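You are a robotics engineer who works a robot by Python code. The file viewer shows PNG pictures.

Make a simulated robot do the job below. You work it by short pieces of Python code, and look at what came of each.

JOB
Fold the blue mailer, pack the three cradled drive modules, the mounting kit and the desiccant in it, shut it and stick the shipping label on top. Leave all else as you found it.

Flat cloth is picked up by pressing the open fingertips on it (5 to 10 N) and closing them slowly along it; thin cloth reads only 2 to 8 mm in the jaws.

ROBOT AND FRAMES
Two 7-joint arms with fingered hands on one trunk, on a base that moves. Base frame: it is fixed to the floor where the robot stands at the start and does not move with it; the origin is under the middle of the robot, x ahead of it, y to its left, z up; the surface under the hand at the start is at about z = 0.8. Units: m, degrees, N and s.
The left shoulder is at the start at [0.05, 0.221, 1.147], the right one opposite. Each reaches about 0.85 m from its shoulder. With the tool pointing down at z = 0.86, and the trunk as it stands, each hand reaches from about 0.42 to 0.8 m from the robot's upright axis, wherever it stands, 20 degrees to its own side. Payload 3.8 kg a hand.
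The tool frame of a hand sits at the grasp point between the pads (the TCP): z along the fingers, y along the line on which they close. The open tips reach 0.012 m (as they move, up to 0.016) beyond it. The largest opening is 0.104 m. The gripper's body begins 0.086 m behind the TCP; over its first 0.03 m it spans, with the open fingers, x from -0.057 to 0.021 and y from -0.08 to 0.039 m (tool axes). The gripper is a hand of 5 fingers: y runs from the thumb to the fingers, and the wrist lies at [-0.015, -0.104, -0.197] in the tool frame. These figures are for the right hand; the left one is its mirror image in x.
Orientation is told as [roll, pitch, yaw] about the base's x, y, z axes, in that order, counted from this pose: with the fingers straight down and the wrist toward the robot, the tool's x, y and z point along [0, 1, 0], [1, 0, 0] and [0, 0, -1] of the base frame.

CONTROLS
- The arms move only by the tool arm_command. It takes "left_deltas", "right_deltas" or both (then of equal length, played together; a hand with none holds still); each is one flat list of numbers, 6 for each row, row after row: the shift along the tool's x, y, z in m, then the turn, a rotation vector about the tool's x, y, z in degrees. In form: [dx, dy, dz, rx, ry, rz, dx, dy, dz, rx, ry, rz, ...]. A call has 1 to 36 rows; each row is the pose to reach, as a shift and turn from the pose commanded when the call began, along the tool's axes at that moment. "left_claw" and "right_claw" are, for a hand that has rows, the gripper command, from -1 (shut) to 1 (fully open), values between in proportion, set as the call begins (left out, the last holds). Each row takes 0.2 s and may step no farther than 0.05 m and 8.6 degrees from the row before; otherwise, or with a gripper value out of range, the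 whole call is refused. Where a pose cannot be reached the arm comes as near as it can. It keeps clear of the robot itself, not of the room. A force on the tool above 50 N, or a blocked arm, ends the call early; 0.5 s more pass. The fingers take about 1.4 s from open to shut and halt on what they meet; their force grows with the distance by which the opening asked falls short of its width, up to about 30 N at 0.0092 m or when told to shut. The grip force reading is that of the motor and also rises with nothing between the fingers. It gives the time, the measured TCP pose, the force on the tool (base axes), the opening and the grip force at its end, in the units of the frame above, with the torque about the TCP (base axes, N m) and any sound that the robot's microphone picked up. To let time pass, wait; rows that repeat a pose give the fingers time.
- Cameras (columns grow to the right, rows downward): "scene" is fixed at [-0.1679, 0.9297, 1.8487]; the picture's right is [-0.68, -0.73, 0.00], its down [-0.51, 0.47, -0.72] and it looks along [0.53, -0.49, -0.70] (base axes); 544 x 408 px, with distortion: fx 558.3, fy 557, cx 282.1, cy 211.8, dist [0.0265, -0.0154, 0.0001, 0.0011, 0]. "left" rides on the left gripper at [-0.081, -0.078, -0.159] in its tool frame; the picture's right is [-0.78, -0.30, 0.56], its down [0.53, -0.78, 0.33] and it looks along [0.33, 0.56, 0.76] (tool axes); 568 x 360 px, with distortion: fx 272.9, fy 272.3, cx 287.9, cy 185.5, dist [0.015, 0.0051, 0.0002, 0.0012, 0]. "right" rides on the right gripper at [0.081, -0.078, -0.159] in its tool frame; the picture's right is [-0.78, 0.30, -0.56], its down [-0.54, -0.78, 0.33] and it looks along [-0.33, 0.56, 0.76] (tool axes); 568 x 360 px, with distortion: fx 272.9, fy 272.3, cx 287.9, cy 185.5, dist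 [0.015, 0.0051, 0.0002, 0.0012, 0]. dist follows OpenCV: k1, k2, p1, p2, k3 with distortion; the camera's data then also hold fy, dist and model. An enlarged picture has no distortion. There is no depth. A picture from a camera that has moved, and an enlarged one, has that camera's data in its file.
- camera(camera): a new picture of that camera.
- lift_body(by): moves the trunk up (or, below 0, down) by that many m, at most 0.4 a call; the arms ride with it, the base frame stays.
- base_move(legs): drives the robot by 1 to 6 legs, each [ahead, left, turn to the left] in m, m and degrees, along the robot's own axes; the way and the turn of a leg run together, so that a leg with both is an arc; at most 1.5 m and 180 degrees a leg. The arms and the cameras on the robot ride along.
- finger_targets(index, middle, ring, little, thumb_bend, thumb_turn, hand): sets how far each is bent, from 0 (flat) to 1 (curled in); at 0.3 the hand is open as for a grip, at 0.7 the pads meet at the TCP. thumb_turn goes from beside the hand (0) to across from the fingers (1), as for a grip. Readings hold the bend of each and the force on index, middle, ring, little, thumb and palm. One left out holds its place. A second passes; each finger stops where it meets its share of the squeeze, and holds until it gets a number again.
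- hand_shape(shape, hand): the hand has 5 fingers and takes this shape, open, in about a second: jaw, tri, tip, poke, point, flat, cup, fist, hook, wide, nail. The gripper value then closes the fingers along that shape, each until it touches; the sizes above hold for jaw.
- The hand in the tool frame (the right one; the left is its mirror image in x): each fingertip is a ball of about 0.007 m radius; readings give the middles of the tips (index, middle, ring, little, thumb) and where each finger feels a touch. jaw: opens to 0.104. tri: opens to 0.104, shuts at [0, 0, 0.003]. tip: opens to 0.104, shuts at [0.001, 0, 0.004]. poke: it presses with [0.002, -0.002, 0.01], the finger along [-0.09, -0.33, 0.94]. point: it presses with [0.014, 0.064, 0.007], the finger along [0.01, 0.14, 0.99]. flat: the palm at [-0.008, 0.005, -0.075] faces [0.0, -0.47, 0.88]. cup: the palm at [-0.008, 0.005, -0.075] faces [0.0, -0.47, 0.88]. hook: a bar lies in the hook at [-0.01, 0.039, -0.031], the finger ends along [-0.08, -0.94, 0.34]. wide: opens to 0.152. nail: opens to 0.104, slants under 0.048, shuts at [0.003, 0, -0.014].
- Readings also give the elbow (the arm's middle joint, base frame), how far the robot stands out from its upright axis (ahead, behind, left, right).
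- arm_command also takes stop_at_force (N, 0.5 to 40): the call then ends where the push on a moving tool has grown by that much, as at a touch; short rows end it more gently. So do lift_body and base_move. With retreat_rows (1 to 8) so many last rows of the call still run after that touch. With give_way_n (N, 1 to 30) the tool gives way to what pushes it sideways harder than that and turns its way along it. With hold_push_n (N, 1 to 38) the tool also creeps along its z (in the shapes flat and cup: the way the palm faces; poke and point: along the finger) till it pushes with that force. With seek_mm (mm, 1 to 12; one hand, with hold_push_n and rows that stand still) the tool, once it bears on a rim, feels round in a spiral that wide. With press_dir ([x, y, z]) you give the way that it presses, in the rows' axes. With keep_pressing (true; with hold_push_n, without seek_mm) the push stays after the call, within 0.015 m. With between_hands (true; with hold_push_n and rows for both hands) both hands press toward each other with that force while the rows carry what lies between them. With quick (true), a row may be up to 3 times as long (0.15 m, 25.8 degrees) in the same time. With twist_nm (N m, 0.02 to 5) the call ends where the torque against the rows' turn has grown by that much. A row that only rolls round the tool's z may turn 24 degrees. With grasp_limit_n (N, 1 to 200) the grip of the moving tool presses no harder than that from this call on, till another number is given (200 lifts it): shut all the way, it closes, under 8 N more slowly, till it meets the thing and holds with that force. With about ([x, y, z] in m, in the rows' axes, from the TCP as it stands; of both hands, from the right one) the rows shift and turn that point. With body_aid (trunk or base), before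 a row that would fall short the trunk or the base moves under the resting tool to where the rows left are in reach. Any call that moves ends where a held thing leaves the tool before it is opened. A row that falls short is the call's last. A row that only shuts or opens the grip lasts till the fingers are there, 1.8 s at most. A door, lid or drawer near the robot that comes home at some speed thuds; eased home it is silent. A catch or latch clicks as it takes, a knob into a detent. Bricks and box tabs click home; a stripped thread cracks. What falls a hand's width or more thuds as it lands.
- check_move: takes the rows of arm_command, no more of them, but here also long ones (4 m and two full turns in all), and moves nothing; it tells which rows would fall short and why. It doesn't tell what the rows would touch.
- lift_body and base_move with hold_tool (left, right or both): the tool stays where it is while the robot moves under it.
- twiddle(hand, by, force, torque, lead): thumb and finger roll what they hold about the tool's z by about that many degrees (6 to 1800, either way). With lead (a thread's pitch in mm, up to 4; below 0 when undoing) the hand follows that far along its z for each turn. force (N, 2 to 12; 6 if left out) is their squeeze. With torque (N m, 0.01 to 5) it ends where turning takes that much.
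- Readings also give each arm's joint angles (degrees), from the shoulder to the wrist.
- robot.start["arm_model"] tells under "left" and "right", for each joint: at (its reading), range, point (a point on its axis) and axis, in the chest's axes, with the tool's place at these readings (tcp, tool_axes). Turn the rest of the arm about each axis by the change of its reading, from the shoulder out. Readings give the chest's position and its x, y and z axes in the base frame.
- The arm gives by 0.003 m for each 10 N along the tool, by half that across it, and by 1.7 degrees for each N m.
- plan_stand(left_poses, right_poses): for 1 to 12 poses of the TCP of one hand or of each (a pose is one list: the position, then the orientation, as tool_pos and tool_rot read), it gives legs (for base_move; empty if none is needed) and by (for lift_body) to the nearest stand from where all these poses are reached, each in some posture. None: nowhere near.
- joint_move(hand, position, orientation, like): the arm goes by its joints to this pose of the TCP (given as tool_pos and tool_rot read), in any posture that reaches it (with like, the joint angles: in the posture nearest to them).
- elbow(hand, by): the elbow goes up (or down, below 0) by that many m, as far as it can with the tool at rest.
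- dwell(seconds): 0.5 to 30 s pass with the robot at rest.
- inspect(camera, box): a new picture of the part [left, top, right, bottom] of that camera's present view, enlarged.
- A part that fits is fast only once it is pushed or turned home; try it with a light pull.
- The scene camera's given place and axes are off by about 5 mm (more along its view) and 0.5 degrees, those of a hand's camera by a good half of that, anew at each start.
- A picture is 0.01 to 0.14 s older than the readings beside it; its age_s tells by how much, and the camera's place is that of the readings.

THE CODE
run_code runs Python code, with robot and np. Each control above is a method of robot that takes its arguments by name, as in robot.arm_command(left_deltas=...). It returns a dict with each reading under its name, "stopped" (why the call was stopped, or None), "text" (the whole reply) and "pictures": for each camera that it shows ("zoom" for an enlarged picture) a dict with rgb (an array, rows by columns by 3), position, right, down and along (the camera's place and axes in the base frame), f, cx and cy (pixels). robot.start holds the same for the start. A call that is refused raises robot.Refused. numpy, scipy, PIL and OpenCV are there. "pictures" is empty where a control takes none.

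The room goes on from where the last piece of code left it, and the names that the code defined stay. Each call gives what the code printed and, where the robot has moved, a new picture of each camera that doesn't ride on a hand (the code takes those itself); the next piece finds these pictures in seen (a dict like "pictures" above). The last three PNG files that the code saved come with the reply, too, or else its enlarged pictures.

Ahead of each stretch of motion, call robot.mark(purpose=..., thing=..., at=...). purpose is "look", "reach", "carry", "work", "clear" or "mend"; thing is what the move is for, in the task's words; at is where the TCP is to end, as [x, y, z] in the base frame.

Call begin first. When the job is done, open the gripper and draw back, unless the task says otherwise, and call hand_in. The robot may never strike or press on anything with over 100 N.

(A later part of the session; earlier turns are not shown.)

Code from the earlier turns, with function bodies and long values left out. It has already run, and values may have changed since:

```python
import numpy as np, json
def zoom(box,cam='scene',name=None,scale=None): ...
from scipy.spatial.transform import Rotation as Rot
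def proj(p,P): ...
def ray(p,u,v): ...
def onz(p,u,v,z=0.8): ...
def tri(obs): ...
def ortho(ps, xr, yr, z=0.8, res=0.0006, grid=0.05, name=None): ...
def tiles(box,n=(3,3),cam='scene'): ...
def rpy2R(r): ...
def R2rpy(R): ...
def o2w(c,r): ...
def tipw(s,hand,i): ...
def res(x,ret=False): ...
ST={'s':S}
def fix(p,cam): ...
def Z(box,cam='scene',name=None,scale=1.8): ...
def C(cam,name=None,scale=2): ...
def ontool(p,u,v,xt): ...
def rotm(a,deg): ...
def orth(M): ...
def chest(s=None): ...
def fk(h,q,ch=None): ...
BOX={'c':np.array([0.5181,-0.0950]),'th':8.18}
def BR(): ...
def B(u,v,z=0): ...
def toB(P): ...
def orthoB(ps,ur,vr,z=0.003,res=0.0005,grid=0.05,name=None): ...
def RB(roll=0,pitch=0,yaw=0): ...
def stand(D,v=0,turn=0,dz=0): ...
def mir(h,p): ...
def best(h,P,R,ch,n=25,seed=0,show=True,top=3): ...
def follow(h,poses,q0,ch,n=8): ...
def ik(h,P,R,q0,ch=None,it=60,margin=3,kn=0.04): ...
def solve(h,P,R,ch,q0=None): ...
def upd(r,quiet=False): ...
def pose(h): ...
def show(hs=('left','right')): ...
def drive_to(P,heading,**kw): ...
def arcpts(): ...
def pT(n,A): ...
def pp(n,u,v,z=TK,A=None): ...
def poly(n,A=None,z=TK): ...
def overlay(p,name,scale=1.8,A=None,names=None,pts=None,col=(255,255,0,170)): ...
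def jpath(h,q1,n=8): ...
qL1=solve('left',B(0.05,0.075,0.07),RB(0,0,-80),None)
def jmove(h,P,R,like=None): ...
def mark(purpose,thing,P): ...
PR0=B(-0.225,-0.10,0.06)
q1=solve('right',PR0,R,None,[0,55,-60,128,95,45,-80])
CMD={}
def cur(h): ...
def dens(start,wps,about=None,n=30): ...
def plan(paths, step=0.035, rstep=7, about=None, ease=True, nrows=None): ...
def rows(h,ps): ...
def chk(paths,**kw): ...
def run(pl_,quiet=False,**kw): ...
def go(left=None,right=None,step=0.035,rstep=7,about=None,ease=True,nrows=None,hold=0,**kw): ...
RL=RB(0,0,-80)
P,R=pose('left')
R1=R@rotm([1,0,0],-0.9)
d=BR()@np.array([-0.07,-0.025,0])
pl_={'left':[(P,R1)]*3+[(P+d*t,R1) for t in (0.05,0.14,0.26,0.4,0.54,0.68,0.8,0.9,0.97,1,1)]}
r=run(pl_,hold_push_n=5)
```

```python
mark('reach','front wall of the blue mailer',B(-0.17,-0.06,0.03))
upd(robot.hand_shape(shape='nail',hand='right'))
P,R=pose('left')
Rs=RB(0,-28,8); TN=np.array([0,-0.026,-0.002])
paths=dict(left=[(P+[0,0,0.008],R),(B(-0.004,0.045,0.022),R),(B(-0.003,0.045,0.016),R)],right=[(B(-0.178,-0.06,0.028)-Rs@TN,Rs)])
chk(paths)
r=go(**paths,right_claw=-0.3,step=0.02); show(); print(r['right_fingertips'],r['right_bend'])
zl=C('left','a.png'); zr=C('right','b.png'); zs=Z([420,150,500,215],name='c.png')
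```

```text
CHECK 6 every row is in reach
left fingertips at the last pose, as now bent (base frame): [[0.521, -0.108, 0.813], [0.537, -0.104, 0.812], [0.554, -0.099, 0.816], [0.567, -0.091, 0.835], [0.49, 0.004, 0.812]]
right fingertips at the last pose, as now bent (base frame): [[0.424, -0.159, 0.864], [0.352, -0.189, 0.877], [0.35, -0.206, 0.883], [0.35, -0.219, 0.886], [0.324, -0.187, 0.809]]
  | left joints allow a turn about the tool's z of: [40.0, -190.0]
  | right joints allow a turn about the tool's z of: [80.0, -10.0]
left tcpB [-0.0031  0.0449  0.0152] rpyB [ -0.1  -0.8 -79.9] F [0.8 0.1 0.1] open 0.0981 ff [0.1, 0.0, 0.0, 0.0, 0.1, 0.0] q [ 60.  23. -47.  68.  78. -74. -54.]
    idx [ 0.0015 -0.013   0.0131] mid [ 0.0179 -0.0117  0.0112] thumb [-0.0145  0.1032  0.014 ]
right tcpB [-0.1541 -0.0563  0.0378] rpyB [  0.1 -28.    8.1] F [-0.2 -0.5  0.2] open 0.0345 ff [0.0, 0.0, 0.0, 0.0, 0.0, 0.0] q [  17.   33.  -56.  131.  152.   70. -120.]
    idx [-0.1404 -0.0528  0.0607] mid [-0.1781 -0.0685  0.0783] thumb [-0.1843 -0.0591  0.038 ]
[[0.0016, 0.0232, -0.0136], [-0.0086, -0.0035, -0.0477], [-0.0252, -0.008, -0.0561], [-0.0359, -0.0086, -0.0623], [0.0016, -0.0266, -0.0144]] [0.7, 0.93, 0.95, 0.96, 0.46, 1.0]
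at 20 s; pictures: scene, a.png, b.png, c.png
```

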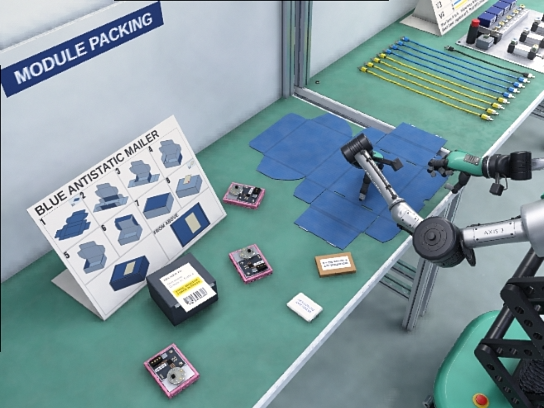

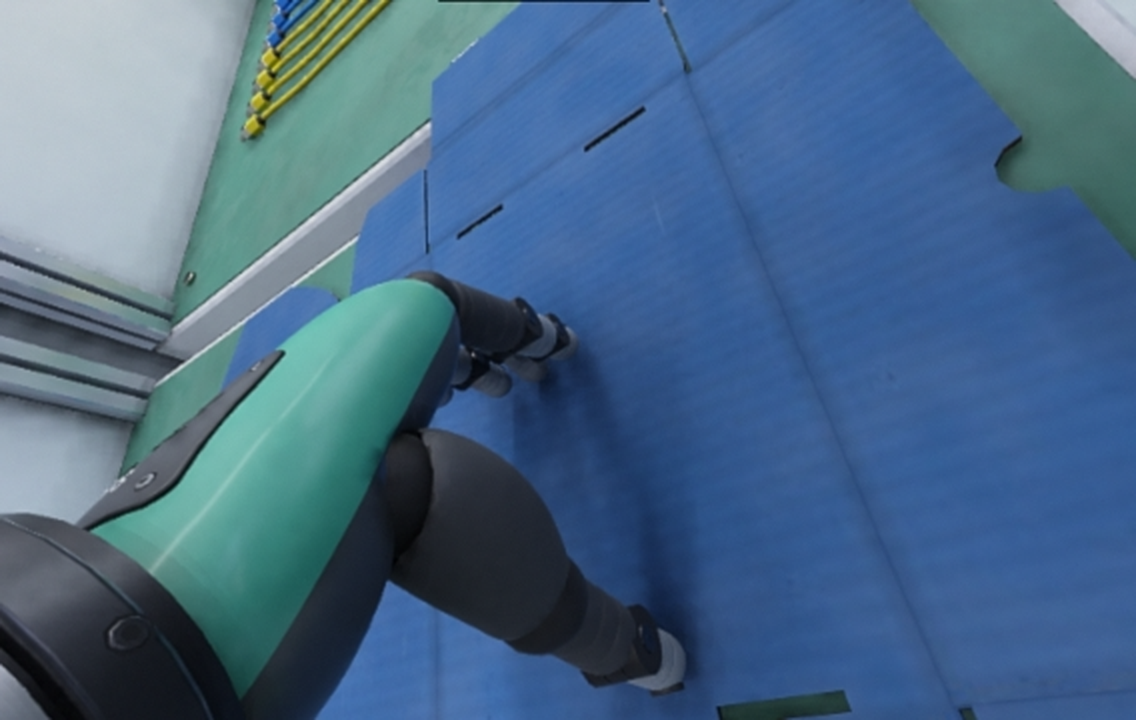

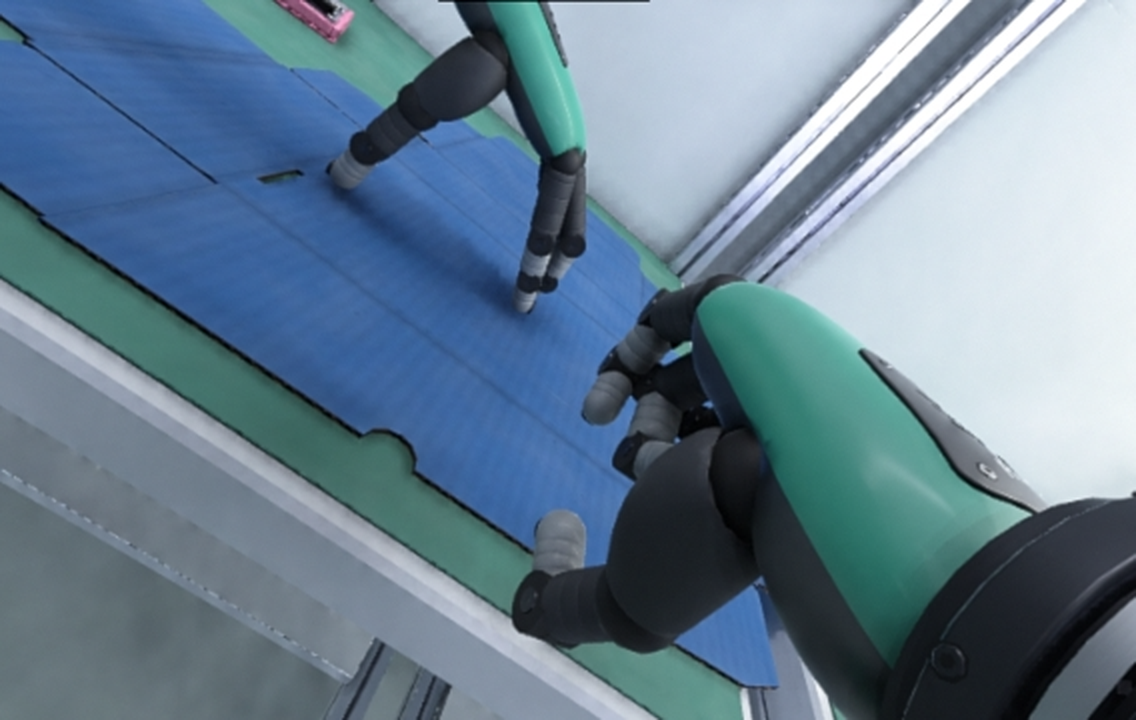

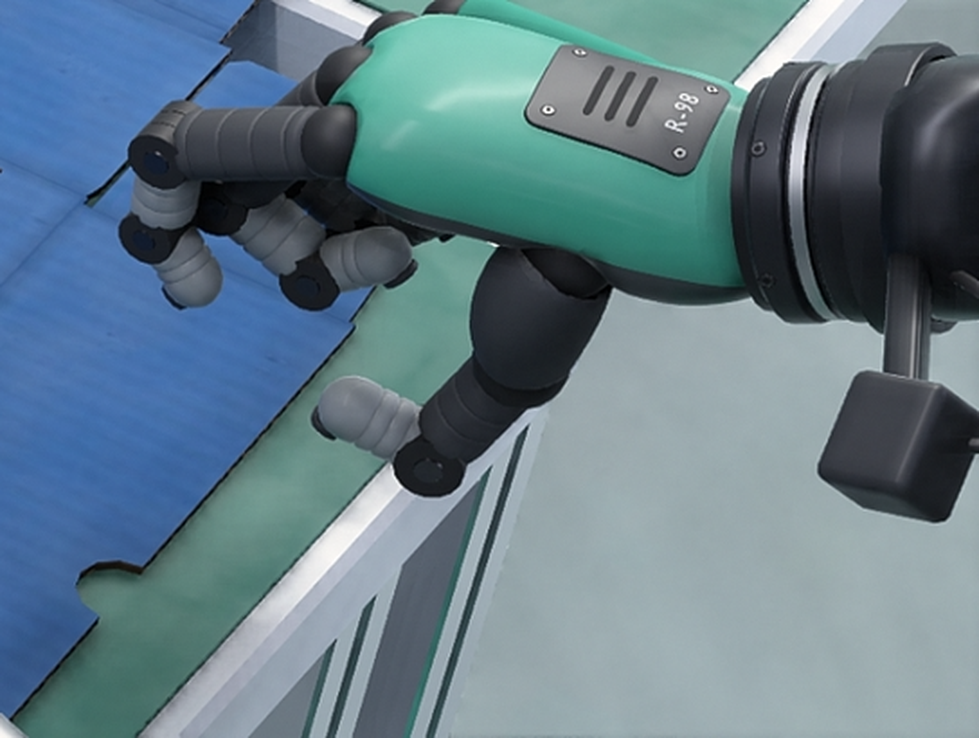

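```python
Pr,Rr=pose('right')
z2=Z([240,240,330,335],'right',name='a.png'); z3=Z([440,175,475,200],name='b.png')
X,e=tri([(zs,428/1.8,472/1.8),(zr,265,300)]); print('IP',Rr.T@(X-Pr),e)
print('IP r',ontool(zr,265,300,0.0113))
print('tip proj',proj(zs,tipw(ST['s'],'right',4))*1.8,proj(zr,tipw(ST['s'],'right',4))*2)
for n,(u,v),xt in [('tip',(350,408),0.0016),('IP',(428,472),0.0113),('nail',(318,425),0.003),('idx tip',(193,278),0.0016),('dip',(145,242),0.011),('pip',(153,162),0.014),('inail',(176,300),0.002)]: print(n,ontool(zs,u/1.8,v/1.8,xt))
```

```text
IP [ 0.0073 -0.0491 -0.0186] [array([0. , 1.2]), array([ 0.8, -0.5])]
IP r [ 0.0113 -0.051  -0.0257]
tip proj [352.7718 408.2713] [565.2591 532.1976]
tip [ 0.0016 -0.0262 -0.0139]
IP [ 0.0113 -0.0475 -0.0223]
nail [ 0.003  -0.0242 -0.0048]
idx tip [ 0.0016  0.0226 -0.0129]
dip [ 0.011   0.0388 -0.0194]
pip [ 0.014   0.0527 -0.0413]
inail [ 0.002   0.0212 -0.0048]
at 20 s; pictures: a.png, b.png
```

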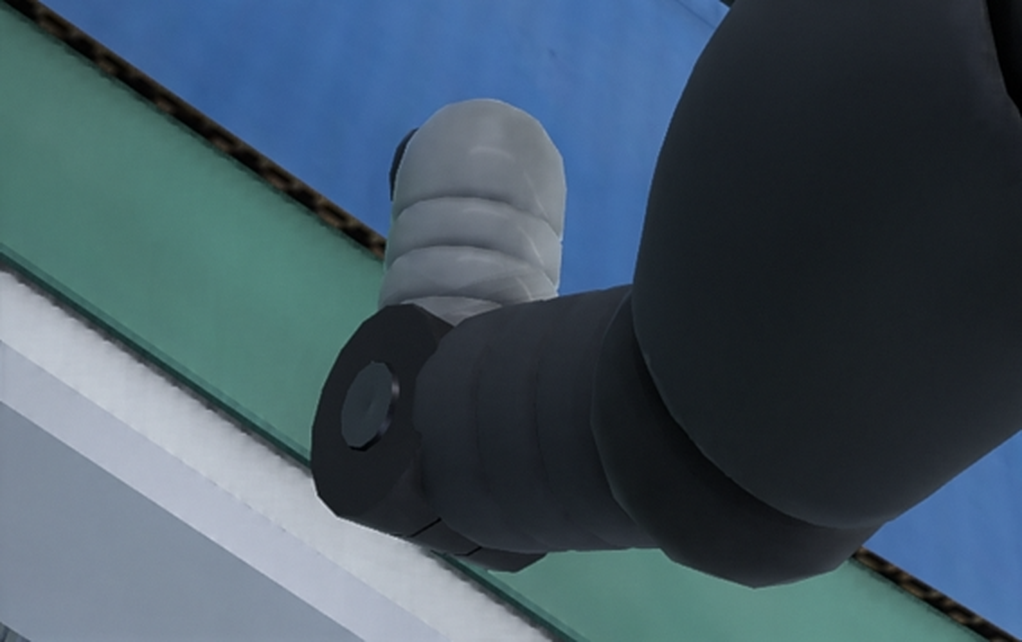

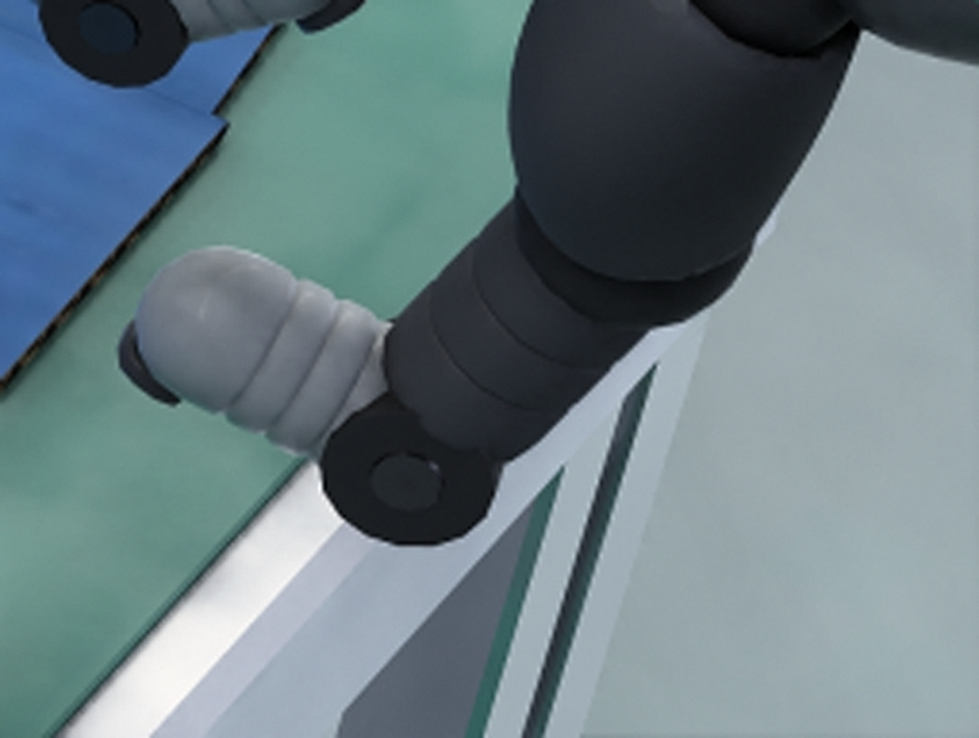

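```python
TN=np.array(ST['s']['right_fingertips'][4])
def tp(u,v,z,R,t): return (B(u,v,z)-R@t,R)
Rs=RB(0,-8,8)
path=[tp(-0.172,-0.06,0.009,Rs,TN),tp(-0.15,-0.06,0.045,Rs,TN),tp(-0.09,-0.06,0.068,Rs,TN),tp(-0.04,-0.06,0.055,Rs,TN)]
chk(dict(right=path))
follow('right',path,ST['s']['right_joint angles'],None)
for D in (0.585,0.65):
    print(D); ch=stand(D,-0.025); o=best('right',*path[0],ch,top=8)
```

```text
CHECK 9 right hand would fall short: row 8, 9 (row 8: the arm would meet the robot's body; short by 0.01 m and 1.0 degrees; another posture of the arm reaches the last pose; with body_aid the robot looks for a place from which the rows are in reach)
right fingertips at the last pose, as now bent (base frame): [[0.534, -0.147, 0.862], [0.507, -0.166, 0.891], [0.507, -0.183, 0.9], [0.508, -0.194, 0.905], [0.488, -0.161, 0.856]]
   right [   1.   -3.  -28.  123.  161.   74. -164.] 0.0 0.0 elbow [-0.55 -0.22  0.06] wrist [-0.27 -0.09  0.18]
   right [   6.   -8.  -26.  122.  161.   79. -169.] 0.0003 0.2 elbow [-0.52 -0.2   0.06] wrist [-0.25 -0.09  0.22]
   right [  18.  -11.  -23.  112.  161.   81. -169.] 0.003 2.5 elbow [-0.46 -0.18  0.07] wrist [-0.19 -0.08  0.24]
   right [  25.  -14.  -19.  100.  161.   75. -169.] 0.004 3.6 elbow [-0.43 -0.17  0.09] wrist [-0.14 -0.08  0.22]
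0.585
    21 [ 15.  18. -41. 123.  -9. -80.  38.] elbow [-0.48 -0.32  0.07]
    21 [ 32.  31. -57. 123.   0. -81.  57.] elbow [-0.41 -0.38  0.11]
    21 [ 16.  19. -42. 123.  -8. -80.  39.] elbow [-0.47 -0.32  0.07]
    21 [ 15.  17. -41. 123.  -9. -80.  38.] elbow [-0.48 -0.32  0.07]
    6 [ -6. -17. -23. 123. -24. -69.   2.] elbow [-0.58 -0.15  0.07]
    5 [ -6. -18. -23. 123. -24. -69.   1.] elbow [-0.58 -0.15  0.07]
    5 [ -6. -18. -23. 123. -24. -69.   1.] elbow [-0.58 -0.15  0.07]
    5 [  90.   36. -113.  123. -159.   73.  -80.] elbow [-0.29 -0.4   0.3 ]
0.65
    33 [ 24.  15. -39. 111.  -3. -76.  36.] elbow [-0.5  -0.31  0.08]
    33 [ 36.  25. -52. 111.   5. -76.  50.] elbow [-0.46 -0.35  0.11]
    33 [ 38.  27. -55. 111.   6. -76.  52.] elbow [-0.45 -0.36  0.12]
    33 [ 27.  18. -42. 111.  -1. -76.  39.] elbow [-0.49 -0.32  0.08]
    32 [ 20.   9. -34. 111.  -6. -76.  29.] elbow [-0.51 -0.28  0.07]
    13 [ 104.   27. -125.  111. -151.   59.  -75.] elbow [-0.33 -0.36  0.35]
    5 [  7. -18. -17. 111. -20. -69.   2.] elbow [-0.58 -0.15  0.07]
    5 [  7. -18. -17. 111. -20. -69.   2.] elbow [-0.58 -0.15  0.07]
at 20 s; pictures: scene
```

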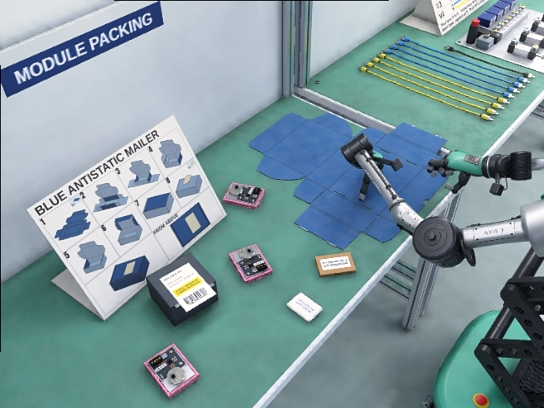

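```python
P1,_=tp(-0.176,-0.075,0.04,Rs,TN)
q1=solve('right',P1,Rs,None,[32,35,-57,123,0,-81,57]); jpath('right',q1,10)
path=[tp(-0.172,-0.075,0.009,Rs,TN),tp(-0.15,-0.075,0.045,Rs,TN),tp(-0.09,-0.075,0.068,Rs,TN),tp(-0.04,-0.075,0.055,Rs,TN)]
follow('right',path,q1,None);
p=C('scene')
for z in (0.15,0.2,0.25,0.3): print(z,toB(onz(p,437,385,z)),toB(onz(p,482,315,z)))
Z([400,200,544,408],name='a.png');
```

```text
right [ 33.  34. -55. 128.   5. -84.  56.] 0.0 0.0 elbow [-0.41 -0.39  0.12] wrist [-0.28 -0.11  0.21]
     [-0.16 -0.06  0.04] z [ 0.5  0.1 -0.9] wrist [-0.34 -0.1   0.16] elb [-0.48 -0.39  0.09]
     [-0.13 -0.02  0.12] z [ 0.7  0.3 -0.7] wrist [-0.33 -0.1   0.17] elb [-0.47 -0.39  0.1 ]
     [-0.14  0.02  0.19] z [ 0.7  0.6 -0.4] wrist [-0.32 -0.1   0.17] elb [-0.46 -0.39  0.1 ]
     [-0.17  0.06  0.23] z [ 0.6  0.8 -0.2] wrist [-0.32 -0.1   0.18] elb [-0.46 -0.39  0.1 ]
     [-0.22  0.1   0.23] z [ 0.4  0.9 -0.3] wrist [-0.31 -0.1   0.18] elb [-0.45 -0.39  0.1 ]
     [-0.26  0.12  0.2 ] z [ 0.2  0.9 -0.4] wrist [-0.3  -0.1   0.18] elb [-0.44 -0.39  0.11]
     [-0.27  0.12  0.15] z [ 0.   0.8 -0.6] wrist [-0.3  -0.1   0.19] elb [-0.43 -0.39  0.11]
     [-0.26  0.09  0.09] z [ 0.   0.6 -0.8] wrist [-0.29 -0.1   0.19] elb [-0.43 -0.39  0.11]
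     [-0.23  0.05  0.05] z [ 0.   0.4 -0.9] wrist [-0.29 -0.1   0.2 ] elb [-0.42 -0.39  0.12]
     [-0.19 -0.01  0.03] z [ 0.1  0.2 -1. ] wrist [-0.28 -0.1   0.2 ] elb [-0.42 -0.39  0.12]
     [-0.15 -0.07  0.03] z [ 0.1  0.  -1. ] wrist [-0.28 -0.11  0.21] elb [-0.41 -0.39  0.12]
   right [ 32.  35. -57. 124.   2. -79.  58.] 0.0 0.0 elbow [-0.41 -0.4   0.12] wrist [-0.27 -0.11  0.18]
   right [ 38.  34. -55. 124.   8. -83.  56.] 0.0 0.0 elbow [-0.39 -0.39  0.13] wrist [-0.25 -0.11  0.22]
   right [ 47.  30. -54. 114.  15. -80.  52.] 0.0 0.0 elbow [-0.36 -0.38  0.15] wrist [-0.19 -0.11  0.24]
   right [ 52.  28. -55. 102.  18. -74.  49.] 0.0 0.0 elbow [-0.34 -0.36  0.16] wrist [-0.14 -0.11  0.23]
0.15 [-0.3659  0.0699 -0.6508] [-0.3652 -0.2831 -0.6508]
0.2 [-0.3708  0.1004 -0.6008] [-0.3701 -0.2423 -0.6008]
0.25 [-0.3756  0.1308 -0.5508] [-0.375  -0.2015 -0.5508]
0.3 [-0.3805  0.1612 -0.5008] [-0.3799 -0.1607 -0.5008]
at 20 s; pictures: a.png
```

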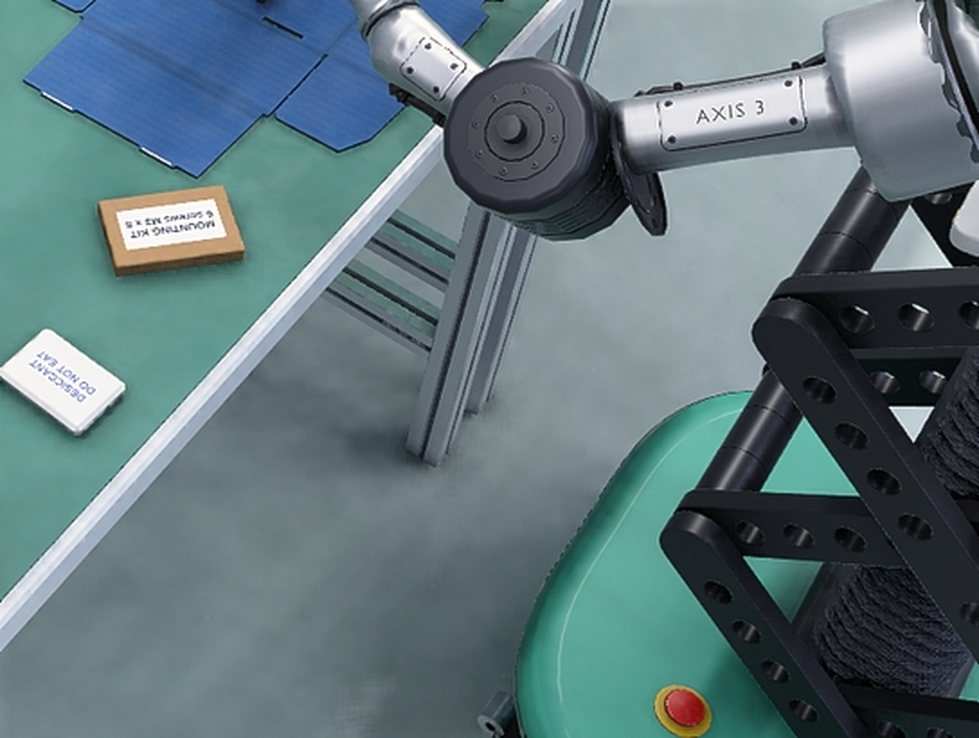

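```python
Rs=RB(0,-8,5)
P1,_=tp(-0.176,-0.075,0.045,Rs,TN)
mark('reach','front wall of the blue mailer',tp(-0.170,-0.075,0.009,Rs,TN)[0])
jmove('right',P1,Rs,q1)
P,R=pose('left')
go(left=[(B(-0.003,0.045,0.0135),R)],right=[tp(-0.171,-0.075,0.018,Rs,TN)],step=0.015)
mark('work','hold the blue mailer down',B(-0.003,0.045,0.011))
P,R=pose('left'); r=run({'left':[(P,R)]*6},hold_push_n=10,keep_pressing=True); show()
mark('reach','front wall of the blue mailer',tp(-0.170,-0.075,0.009,Rs,TN)[0])
r=go(right=[tp(-0.171,-0.075,0.004,Rs,TN)],step=0.002,ease=False,stop_at_force=1.5); show(); print(r.get('right_touch'),r['right_fingertips'])
overlay(Z([200,220,330,340],'right'),'a.png')
```

```text
| left joints allow a turn about the tool's z of: [40.0, -190.0]
  | right joints allow a turn about the tool's z of: [70.0, -250.0]
  | left joints allow a turn about the tool's z of: [40.0, -190.0]
left tcpB [-0.0021  0.0456  0.0136] rpyB [  0.3  -1.7 -80. ] F [-1.3  3.3  9.3] open 0.0957 ff [0.0, 8.4, 0.0, 0.1, 1.3, 0.0] q [ 59.  23. -46.  68.  79. -73. -55.]
    idx [ 0.0024 -0.0124  0.0124] mid [ 0.0189 -0.0112  0.0106] thumb [-0.0131  0.1039  0.0113]
right tcpB [-0.1425 -0.0746  0.0074] rpyB [-0.1 -7.9  5. ] F [ 0.6 -0.3 -0.4] open 0.0367 ff [0.0, 0.0, 0.1, 0.1, 0.0, 0.0] q [ 30.  32. -54. 125.   0. -83.  56.]
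    idx [-0.1207 -0.0709  0.0249] mid [-0.1517 -0.084   0.0542] thumb [-0.1708 -0.0754  0.018 ]
STOPPED: stopped in row 7 (right hand): the force on the tool changed by as much as was asked; the commanded pose now lies on the row's line, as far along as the tool got
  | right joints allow a turn about the tool's z of: [70.0, -250.0]
  | stopped in row 7 (right hand): the force on the tool changed by as much as was asked; the commanded pose now lies on the row's line, as far along as the tool got
left tcpB [-0.0019  0.0455  0.0137] rpyB [  0.2  -1.6 -80. ] F [-1.   2.4  9.2] open 0.0961 ff [0.0, 6.2, 0.0, 0.0, 3.6, 0.0] q [ 59.  23. -46.  68.  78. -73. -55.]
    idx [ 0.0026 -0.0124  0.0124] mid [ 0.0191 -0.0112  0.0106] thumb [-0.0114  0.1023  0.01  ]
right tcpB [-0.1455 -0.0742 -0.0045] rpyB [ 0.3 -8.4  5. ] F [0.4 0.7 0. ] open 0.0367 ff [0.1, 0.1, 0.0, 0.0, 0.1, 0.0] q [ 29.  33. -55. 124.  -1. -81.  58.]
    idx [-0.1239 -0.0707  0.0132] mid [-0.1552 -0.084   0.0421] thumb [-0.174  -0.0752  0.0059]
None [[0.0017, 0.0242, -0.0143], [-0.0086, -0.0035, -0.0477], [-0.0252, -0.008, -0.0561], [-0.0359, -0.0086, -0.0623], [0.0016, -0.0266, -0.0144]]
at 29 s; pictures: scene, a.png
```

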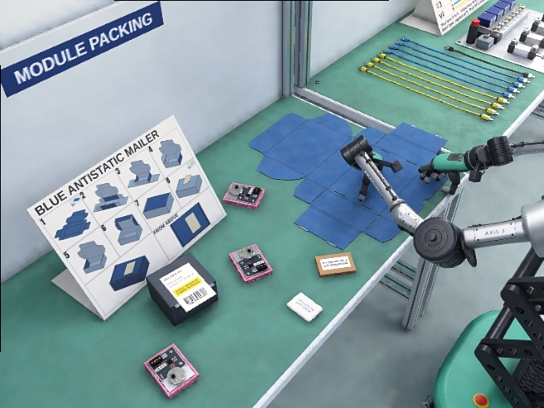

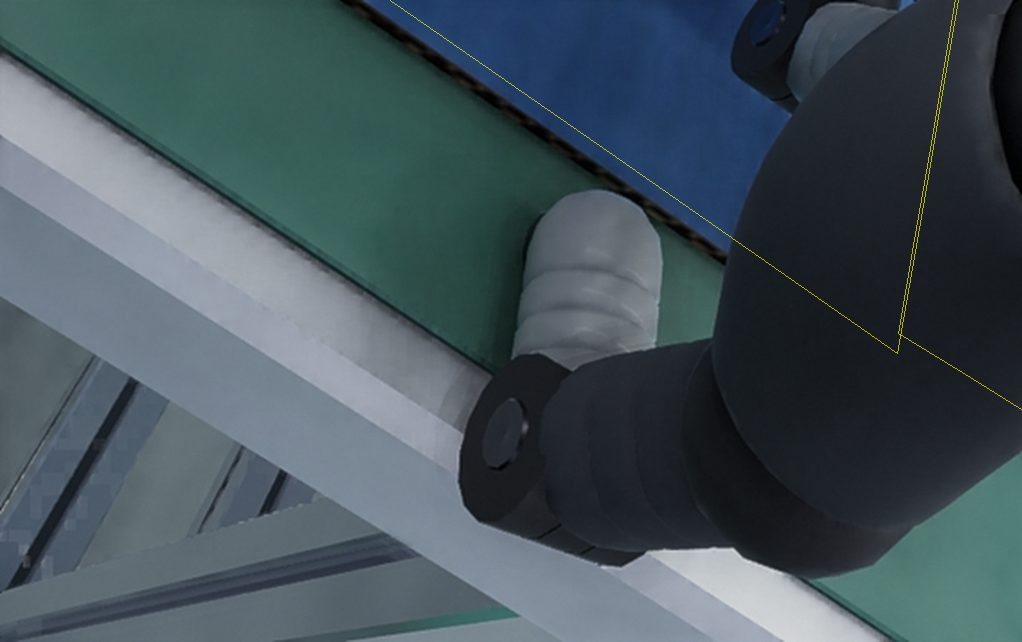

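```python
def dirT(h,d): return [float(a) for a in cur(h)[1].T@np.asarray(d,float)]
def feel(h='right'):
    r=ST['s']; show(h); print('    touch',r.get(h+'_touch'),'tips',r[h+'_fingertips'][0],r[h+'_fingertips'][4],'T',np.round(BR().T@np.array(r[h+'_ft_torque']),2))
P,R=pose('right')
r=run({'right':[(P,R)]*5},hold_push_n=2,press_dir=dirT('right',[0,0,-1])); feel(); feel('left')
overlay(Z([200,220,330,340],'right'),'a.png'); Z([425,160,470,195],name='b.png');
```

```text
| right joints allow a turn about the tool's z of: [70.0, -250.0]
right tcpB [-0.1455 -0.0741 -0.0046] rpyB [ 0.3 -8.4  5.1] F [-0.  -0.9  2.3] open 0.0364 ff [0.0, 0.0, 0.0, 0.0, 2.5, 0.1] q [ 29.  33. -55. 124.  -1. -81.  58.]
    idx [-0.1239 -0.0706  0.0131] mid [-0.1551 -0.0839  0.042 ] thumb [-0.174  -0.0752  0.0058]
    touch [None, None, None, None, [-0.0034, -0.0282, -0.0066]] tips [0.0017, 0.0242, -0.0143] [0.0016, -0.0266, -0.0144] T [-0.02  0.06  0.01]
left tcpB [-0.002   0.0454  0.0139] rpyB [  0.2  -1.5 -80. ] F [-1.9  2.9 10.5] open 0.0942 ff [0.0, 7.5, 0.0, 0.0, 3.2, 0.0] q [ 59.  23. -46.  68.  79. -73. -56.]
    idx [ 0.0026 -0.0125  0.0125] mid [ 0.0191 -0.0113  0.0107] thumb [-0.0128  0.1017  0.0112]
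    touch [None, [0.0086, 0.0618, 0.0118], None, None, [-0.003, -0.0629, 0.0076]] tips [-0.0056, 0.0578, 0.0029] [-0.0009, -0.0573, 0.0012] T [-0.21 -0.05 -0.05]
at 33 s; pictures: scene, a.png, b.png
```

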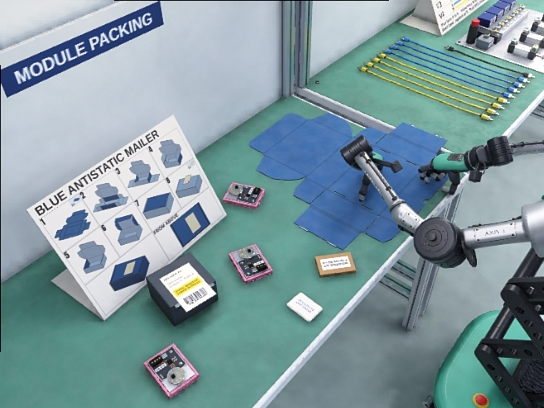

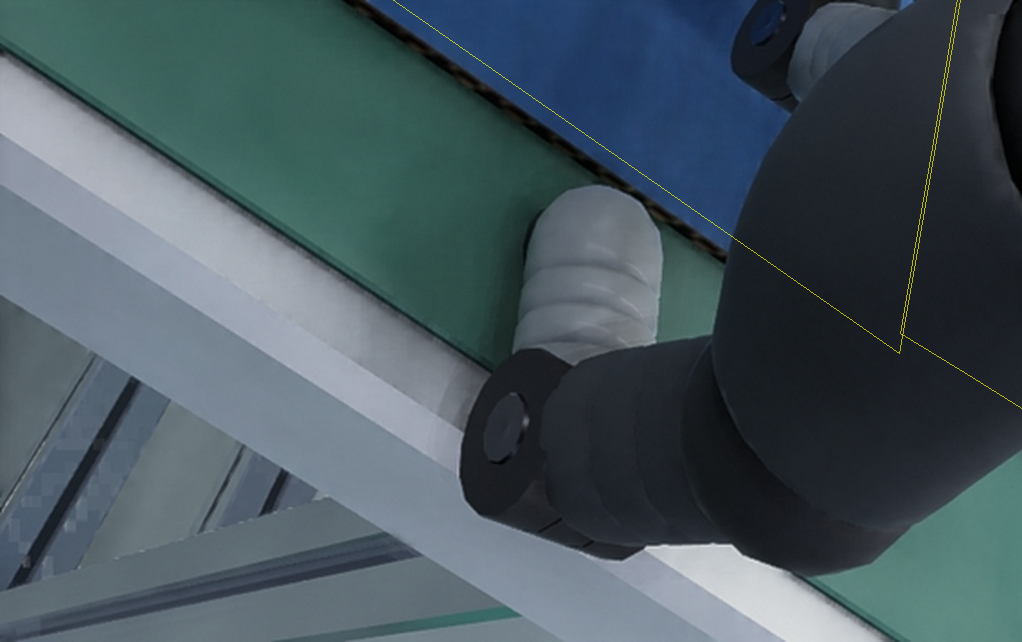

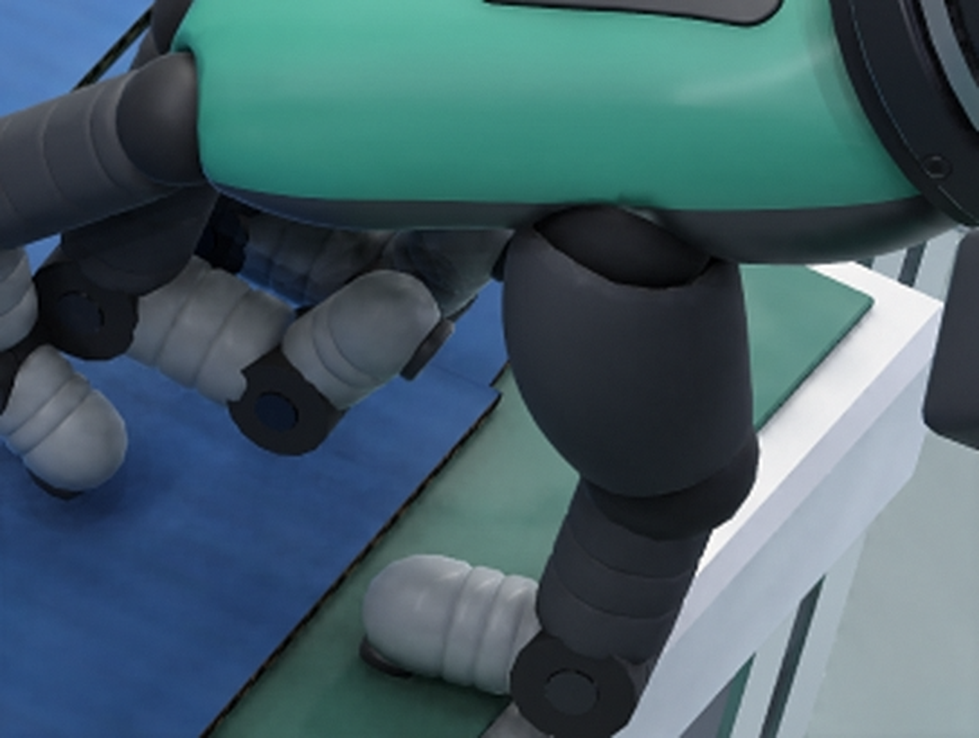

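```python
P,R=pose('right'); CMD.pop('right',None)
U=BR()[:,0];V=BR()[:,1];W=np.array([0,0,1.])
mark('work','front wall of the blue mailer',P+0.018*U)
r=go(right=[(P+0.018*U,R)],step=0.002,ease=False,stop_at_force=5); feel(); feel('left')
overlay(Z([200,220,330,340],'right'),'a.png'); Z([420,158,465,193],name='b.png');
```

```text
STOPPED: stopped in row 7 (right hand): the force on the tool changed by as much as was asked; the commanded pose now lies on the row's line, as far along as the tool got
  | right joints allow a turn about the tool's z of: [70.0, -240.0]
  | stopped in row 7 (right hand): the force on the tool changed by as much as was asked; the commanded pose now lies on the row's line, as far along as the tool got
right tcpB [-0.1357 -0.0742 -0.0049] rpyB [ 0.3 -8.3  5. ] F [-2.4  1.1  0.9] open 0.0369 ff [0.0, 0.0, 0.0, 0.0, 4.1, 0.0] q [ 30.  32. -55. 122.  -0. -81.  58.]
    idx [-0.1141 -0.0707  0.0128] mid [-0.1453 -0.084   0.0417] thumb [-0.1647 -0.0749  0.0059]
    touch [None, None, None, None, [-0.0012, -0.0265, -0.0073]] tips [0.0017, 0.0242, -0.0143] [0.002, -0.027, -0.0148] T [-0.01  0.08  0.01]
left tcpB [-0.0017  0.0454  0.0138] rpyB [  0.2  -1.4 -79.9] F [-0.6  2.8  9.3] open 0.0941 ff [0.0, 6.3, 0.1, 0.1, 3.6, 0.0] q [ 59.  23. -46.  68.  78. -73. -55.]
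    idx [ 0.003  -0.0125  0.0123] mid [ 0.0194 -0.0113  0.0105] thumb [-0.0126  0.1016  0.0112]
    touch [None, [0.0087, 0.0619, 0.0106], None, None, [-0.0025, -0.0635, 0.008]] tips [-0.0056, 0.0578, 0.0029] [-0.0009, -0.0573, 0.0012] T [-0.17 -0.07  0.  ]
at 36 s; pictures: scene, a.png, b.png
```

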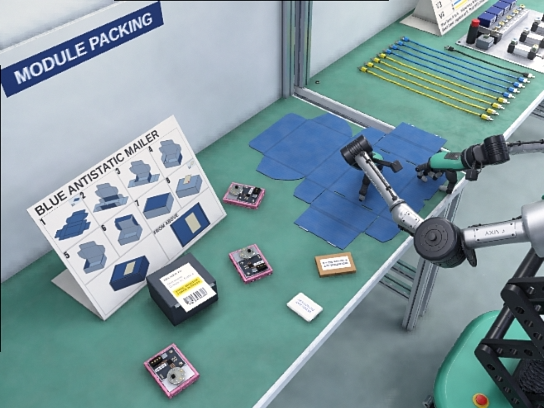

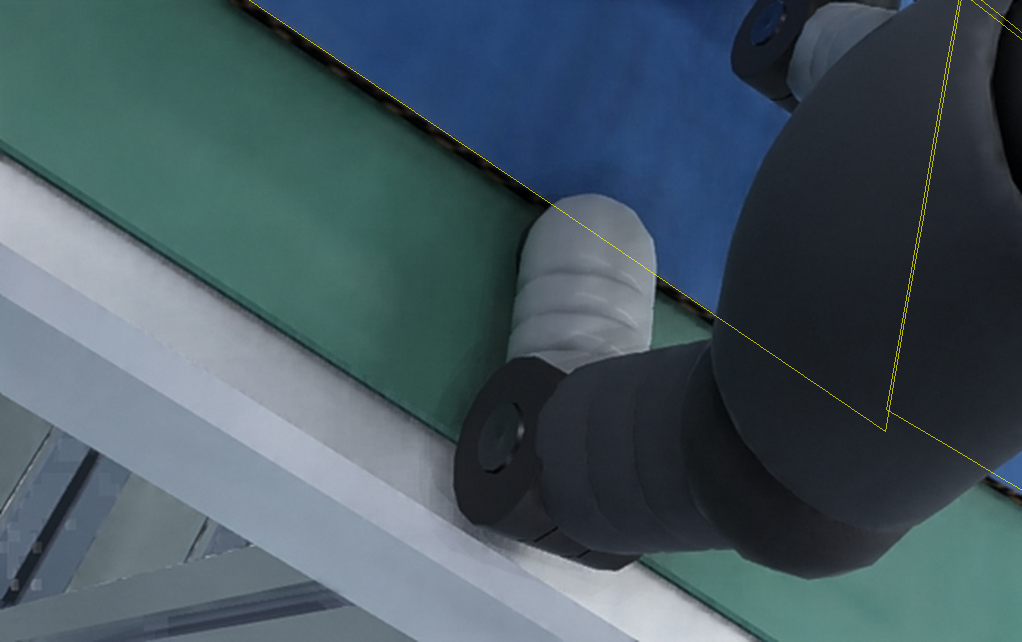

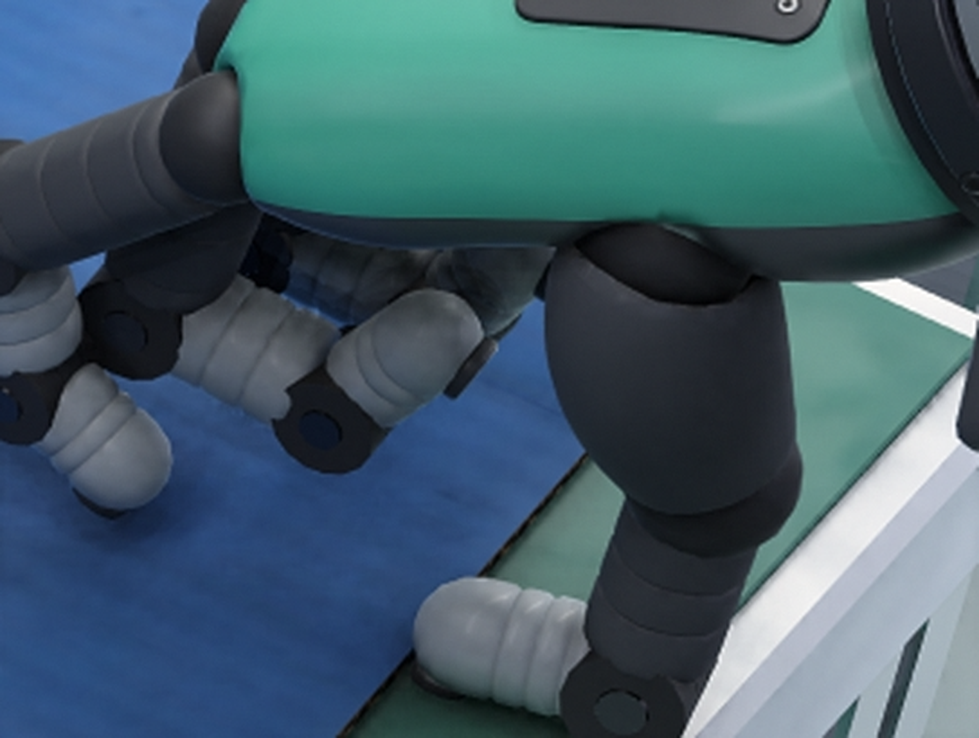

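```python
P,R=pose('right'); CMD.pop('right',None); P0s=P.copy()
def arcd(th,r=0.0766,c=0.0022): t=np.radians(th); return (r-(r-c)*np.cos(t))*U+(r-c)*np.sin(t)*W
pl_={'right':[(P+arcd(t),R) for t in (0,2,5,9,14,19,24,29,33,35)]}
mark('work','fold the front wall up',pl_['right'][-1][0])
r=run(pl_); feel(); feel('left')
overlay(Z([130,130,380,350],'right'),'a.png'); Z([390,140,480,225],name='b.png');
```

```text
| right joints allow a turn about the tool's z of: [60.0, -240.0]
right tcpB [-0.1198 -0.0747  0.0364] rpyB [ 0.3 -8.4  5. ] F [ 0.7 -0.   0. ] open 0.0364 ff [0.0, 0.0, 0.0, 0.0, 0.0, 0.0] q [ 34.  30. -52. 124.   4. -86.  54.]
    idx [-0.0981 -0.0712  0.0541] mid [-0.1294 -0.0844  0.083 ] thumb [-0.1481 -0.0757  0.0467]
    touch None tips [0.0017, 0.0242, -0.0143] [0.0016, -0.0265, -0.0143] T [ 0.02  0.01 -0.01]
left tcpB [-0.0016  0.044   0.0128] rpyB [  0.3  -1.5 -79.9] F [1.7 0.4 9.8] open 0.094 ff [0.0, 5.5, 0.0, 0.0, 4.4, 0.0] q [ 59.  23. -46.  67.  78. -73. -55.]
    idx [ 0.0031 -0.014   0.0114] mid [ 0.0199 -0.0129  0.0105] thumb [-0.0124  0.1002  0.01  ]
    touch [None, [0.0093, 0.0633, 0.0107], None, None, [-0.0041, -0.0633, 0.008]] tips [-0.0056, 0.0578, 0.0029] [-0.0008, -0.0573, 0.0013] T [-0.06 -0.06  0.07]
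at 39 s; pictures: scene, a.png, b.png
```

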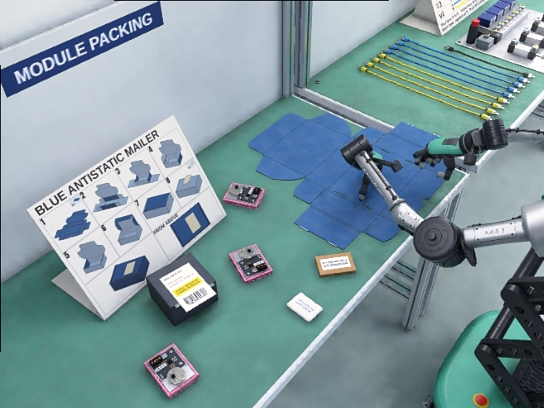

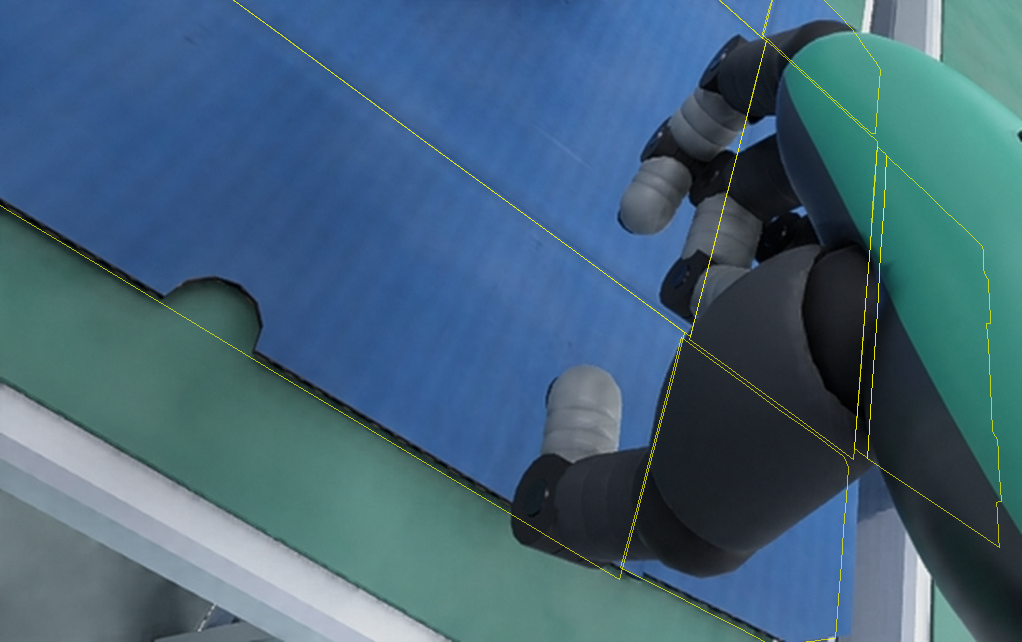

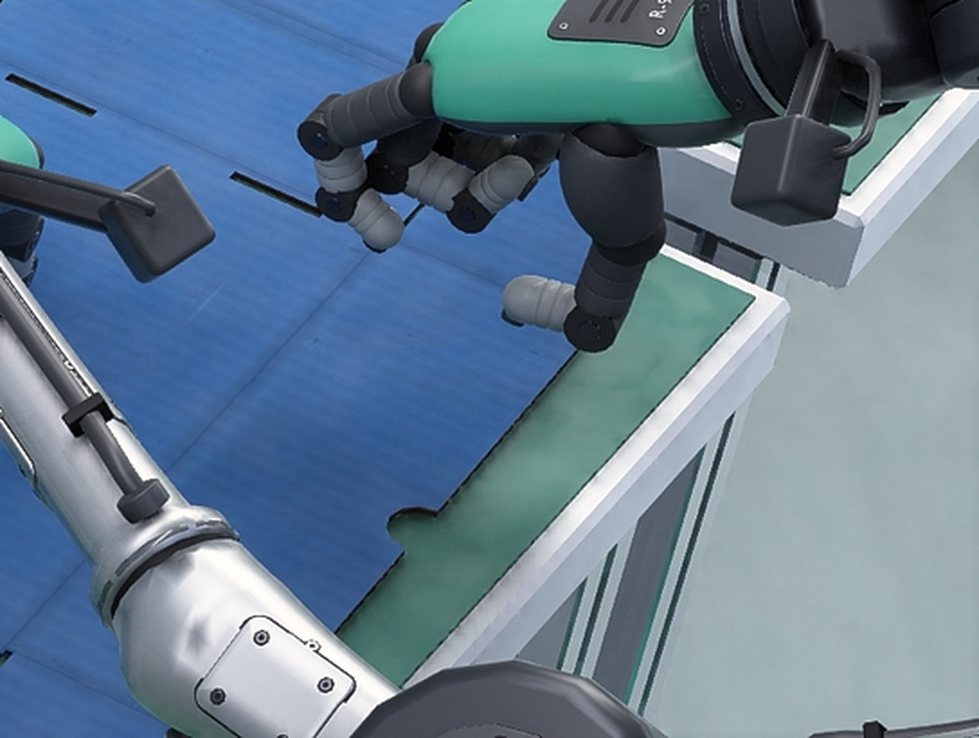

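```python
BOX['c']=BOX['c']+(0.001*U)[:2]
mark('mend','front wall of the blue mailer',B(-0.14,-0.075,0.0))
r=upd(robot.finger_targets(index=0.35,hand='right')); print(r['right_fingertips'],r['right_bend'],r['right_shape'])
TN=np.array(r['right_fingertips'][4])
Rs=RB(0,2,2)
go(right=[tp(-0.169,-0.06,0.03,Rs,TN),tp(-0.170,-0.06,0.011,Rs,TN)],step=0.015)
P,R=pose('left'); run({'left':[(P,R)]*3},hold_push_n=16,keep_pressing=True,quiet=True)
P,R=pose('right')
r=run({'right':[(P,R)]*6},hold_push_n=3.5,press_dir=dirT('right',[0,0,-1])); feel(); feel('left')
overlay(Z([200,220,330,340],'right'),'a.png'); Z([420,160,465,195],name='b.png');
```

```text
[[0.0063, 0.026, -0.002], [-0.0086, -0.0035, -0.0477], [-0.0252, -0.008, -0.0561], [-0.0359, -0.0086, -0.0623], [0.0014, -0.0261, -0.0153]] [0.59, 0.93, 0.95, 0.96, 0.46, 1.0] fingers
  | right joints allow a turn about the tool's z of: [40.0, -230.0]
  off target right [0.0026 0.0025 0.0176]
  | right joints allow a turn about the tool's z of: [50.0, -230.0]
right tcpB [-0.1428 -0.0594  0.0129] rpyB [-0.   1.2  1.8] F [ 2.9 -2.2  7.6] open 0.0664 ff [6.6, 0.1, 0.1, 0.0, 0.0, 0.0] q [ 34.  24. -52. 119.   8. -93.  55.]
    idx [-0.09   -0.049   0.0081] mid [-0.145  -0.0681  0.0607] thumb [-0.1686 -0.0588  0.0287]
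    touch [[0.0121, 0.0563, 0.0104], None, None, None, None] tips [0.0087, 0.0532, 0.0037] [0.0014, -0.0261, -0.0153] T [ 0.05 -0.42 -0.15]
left tcpB [-0.004   0.0426  0.0121] rpyB [  0.4  -1.7 -79.9] F [-1.   1.4 15.7] open 0.0952 ff [0.0, 8.7, 0.0, 0.0, 6.8, 0.0] q [ 59.  23. -46.  67.  78. -73. -56.]
    idx [ 0.0007 -0.0154  0.0109] mid [ 0.0166 -0.013   0.0106] thumb [-0.0157  0.0995  0.0095]
    touch [None, [0.008, 0.0615, 0.0119], None, None, [-0.0047, -0.0625, 0.0075]] tips [-0.0056, 0.0578, 0.0029] [-0.0015, -0.0582, 0.0009] T [-0.07 -0.07 -0.09]
at 45 s; pictures: scene, a.png, b.png
```

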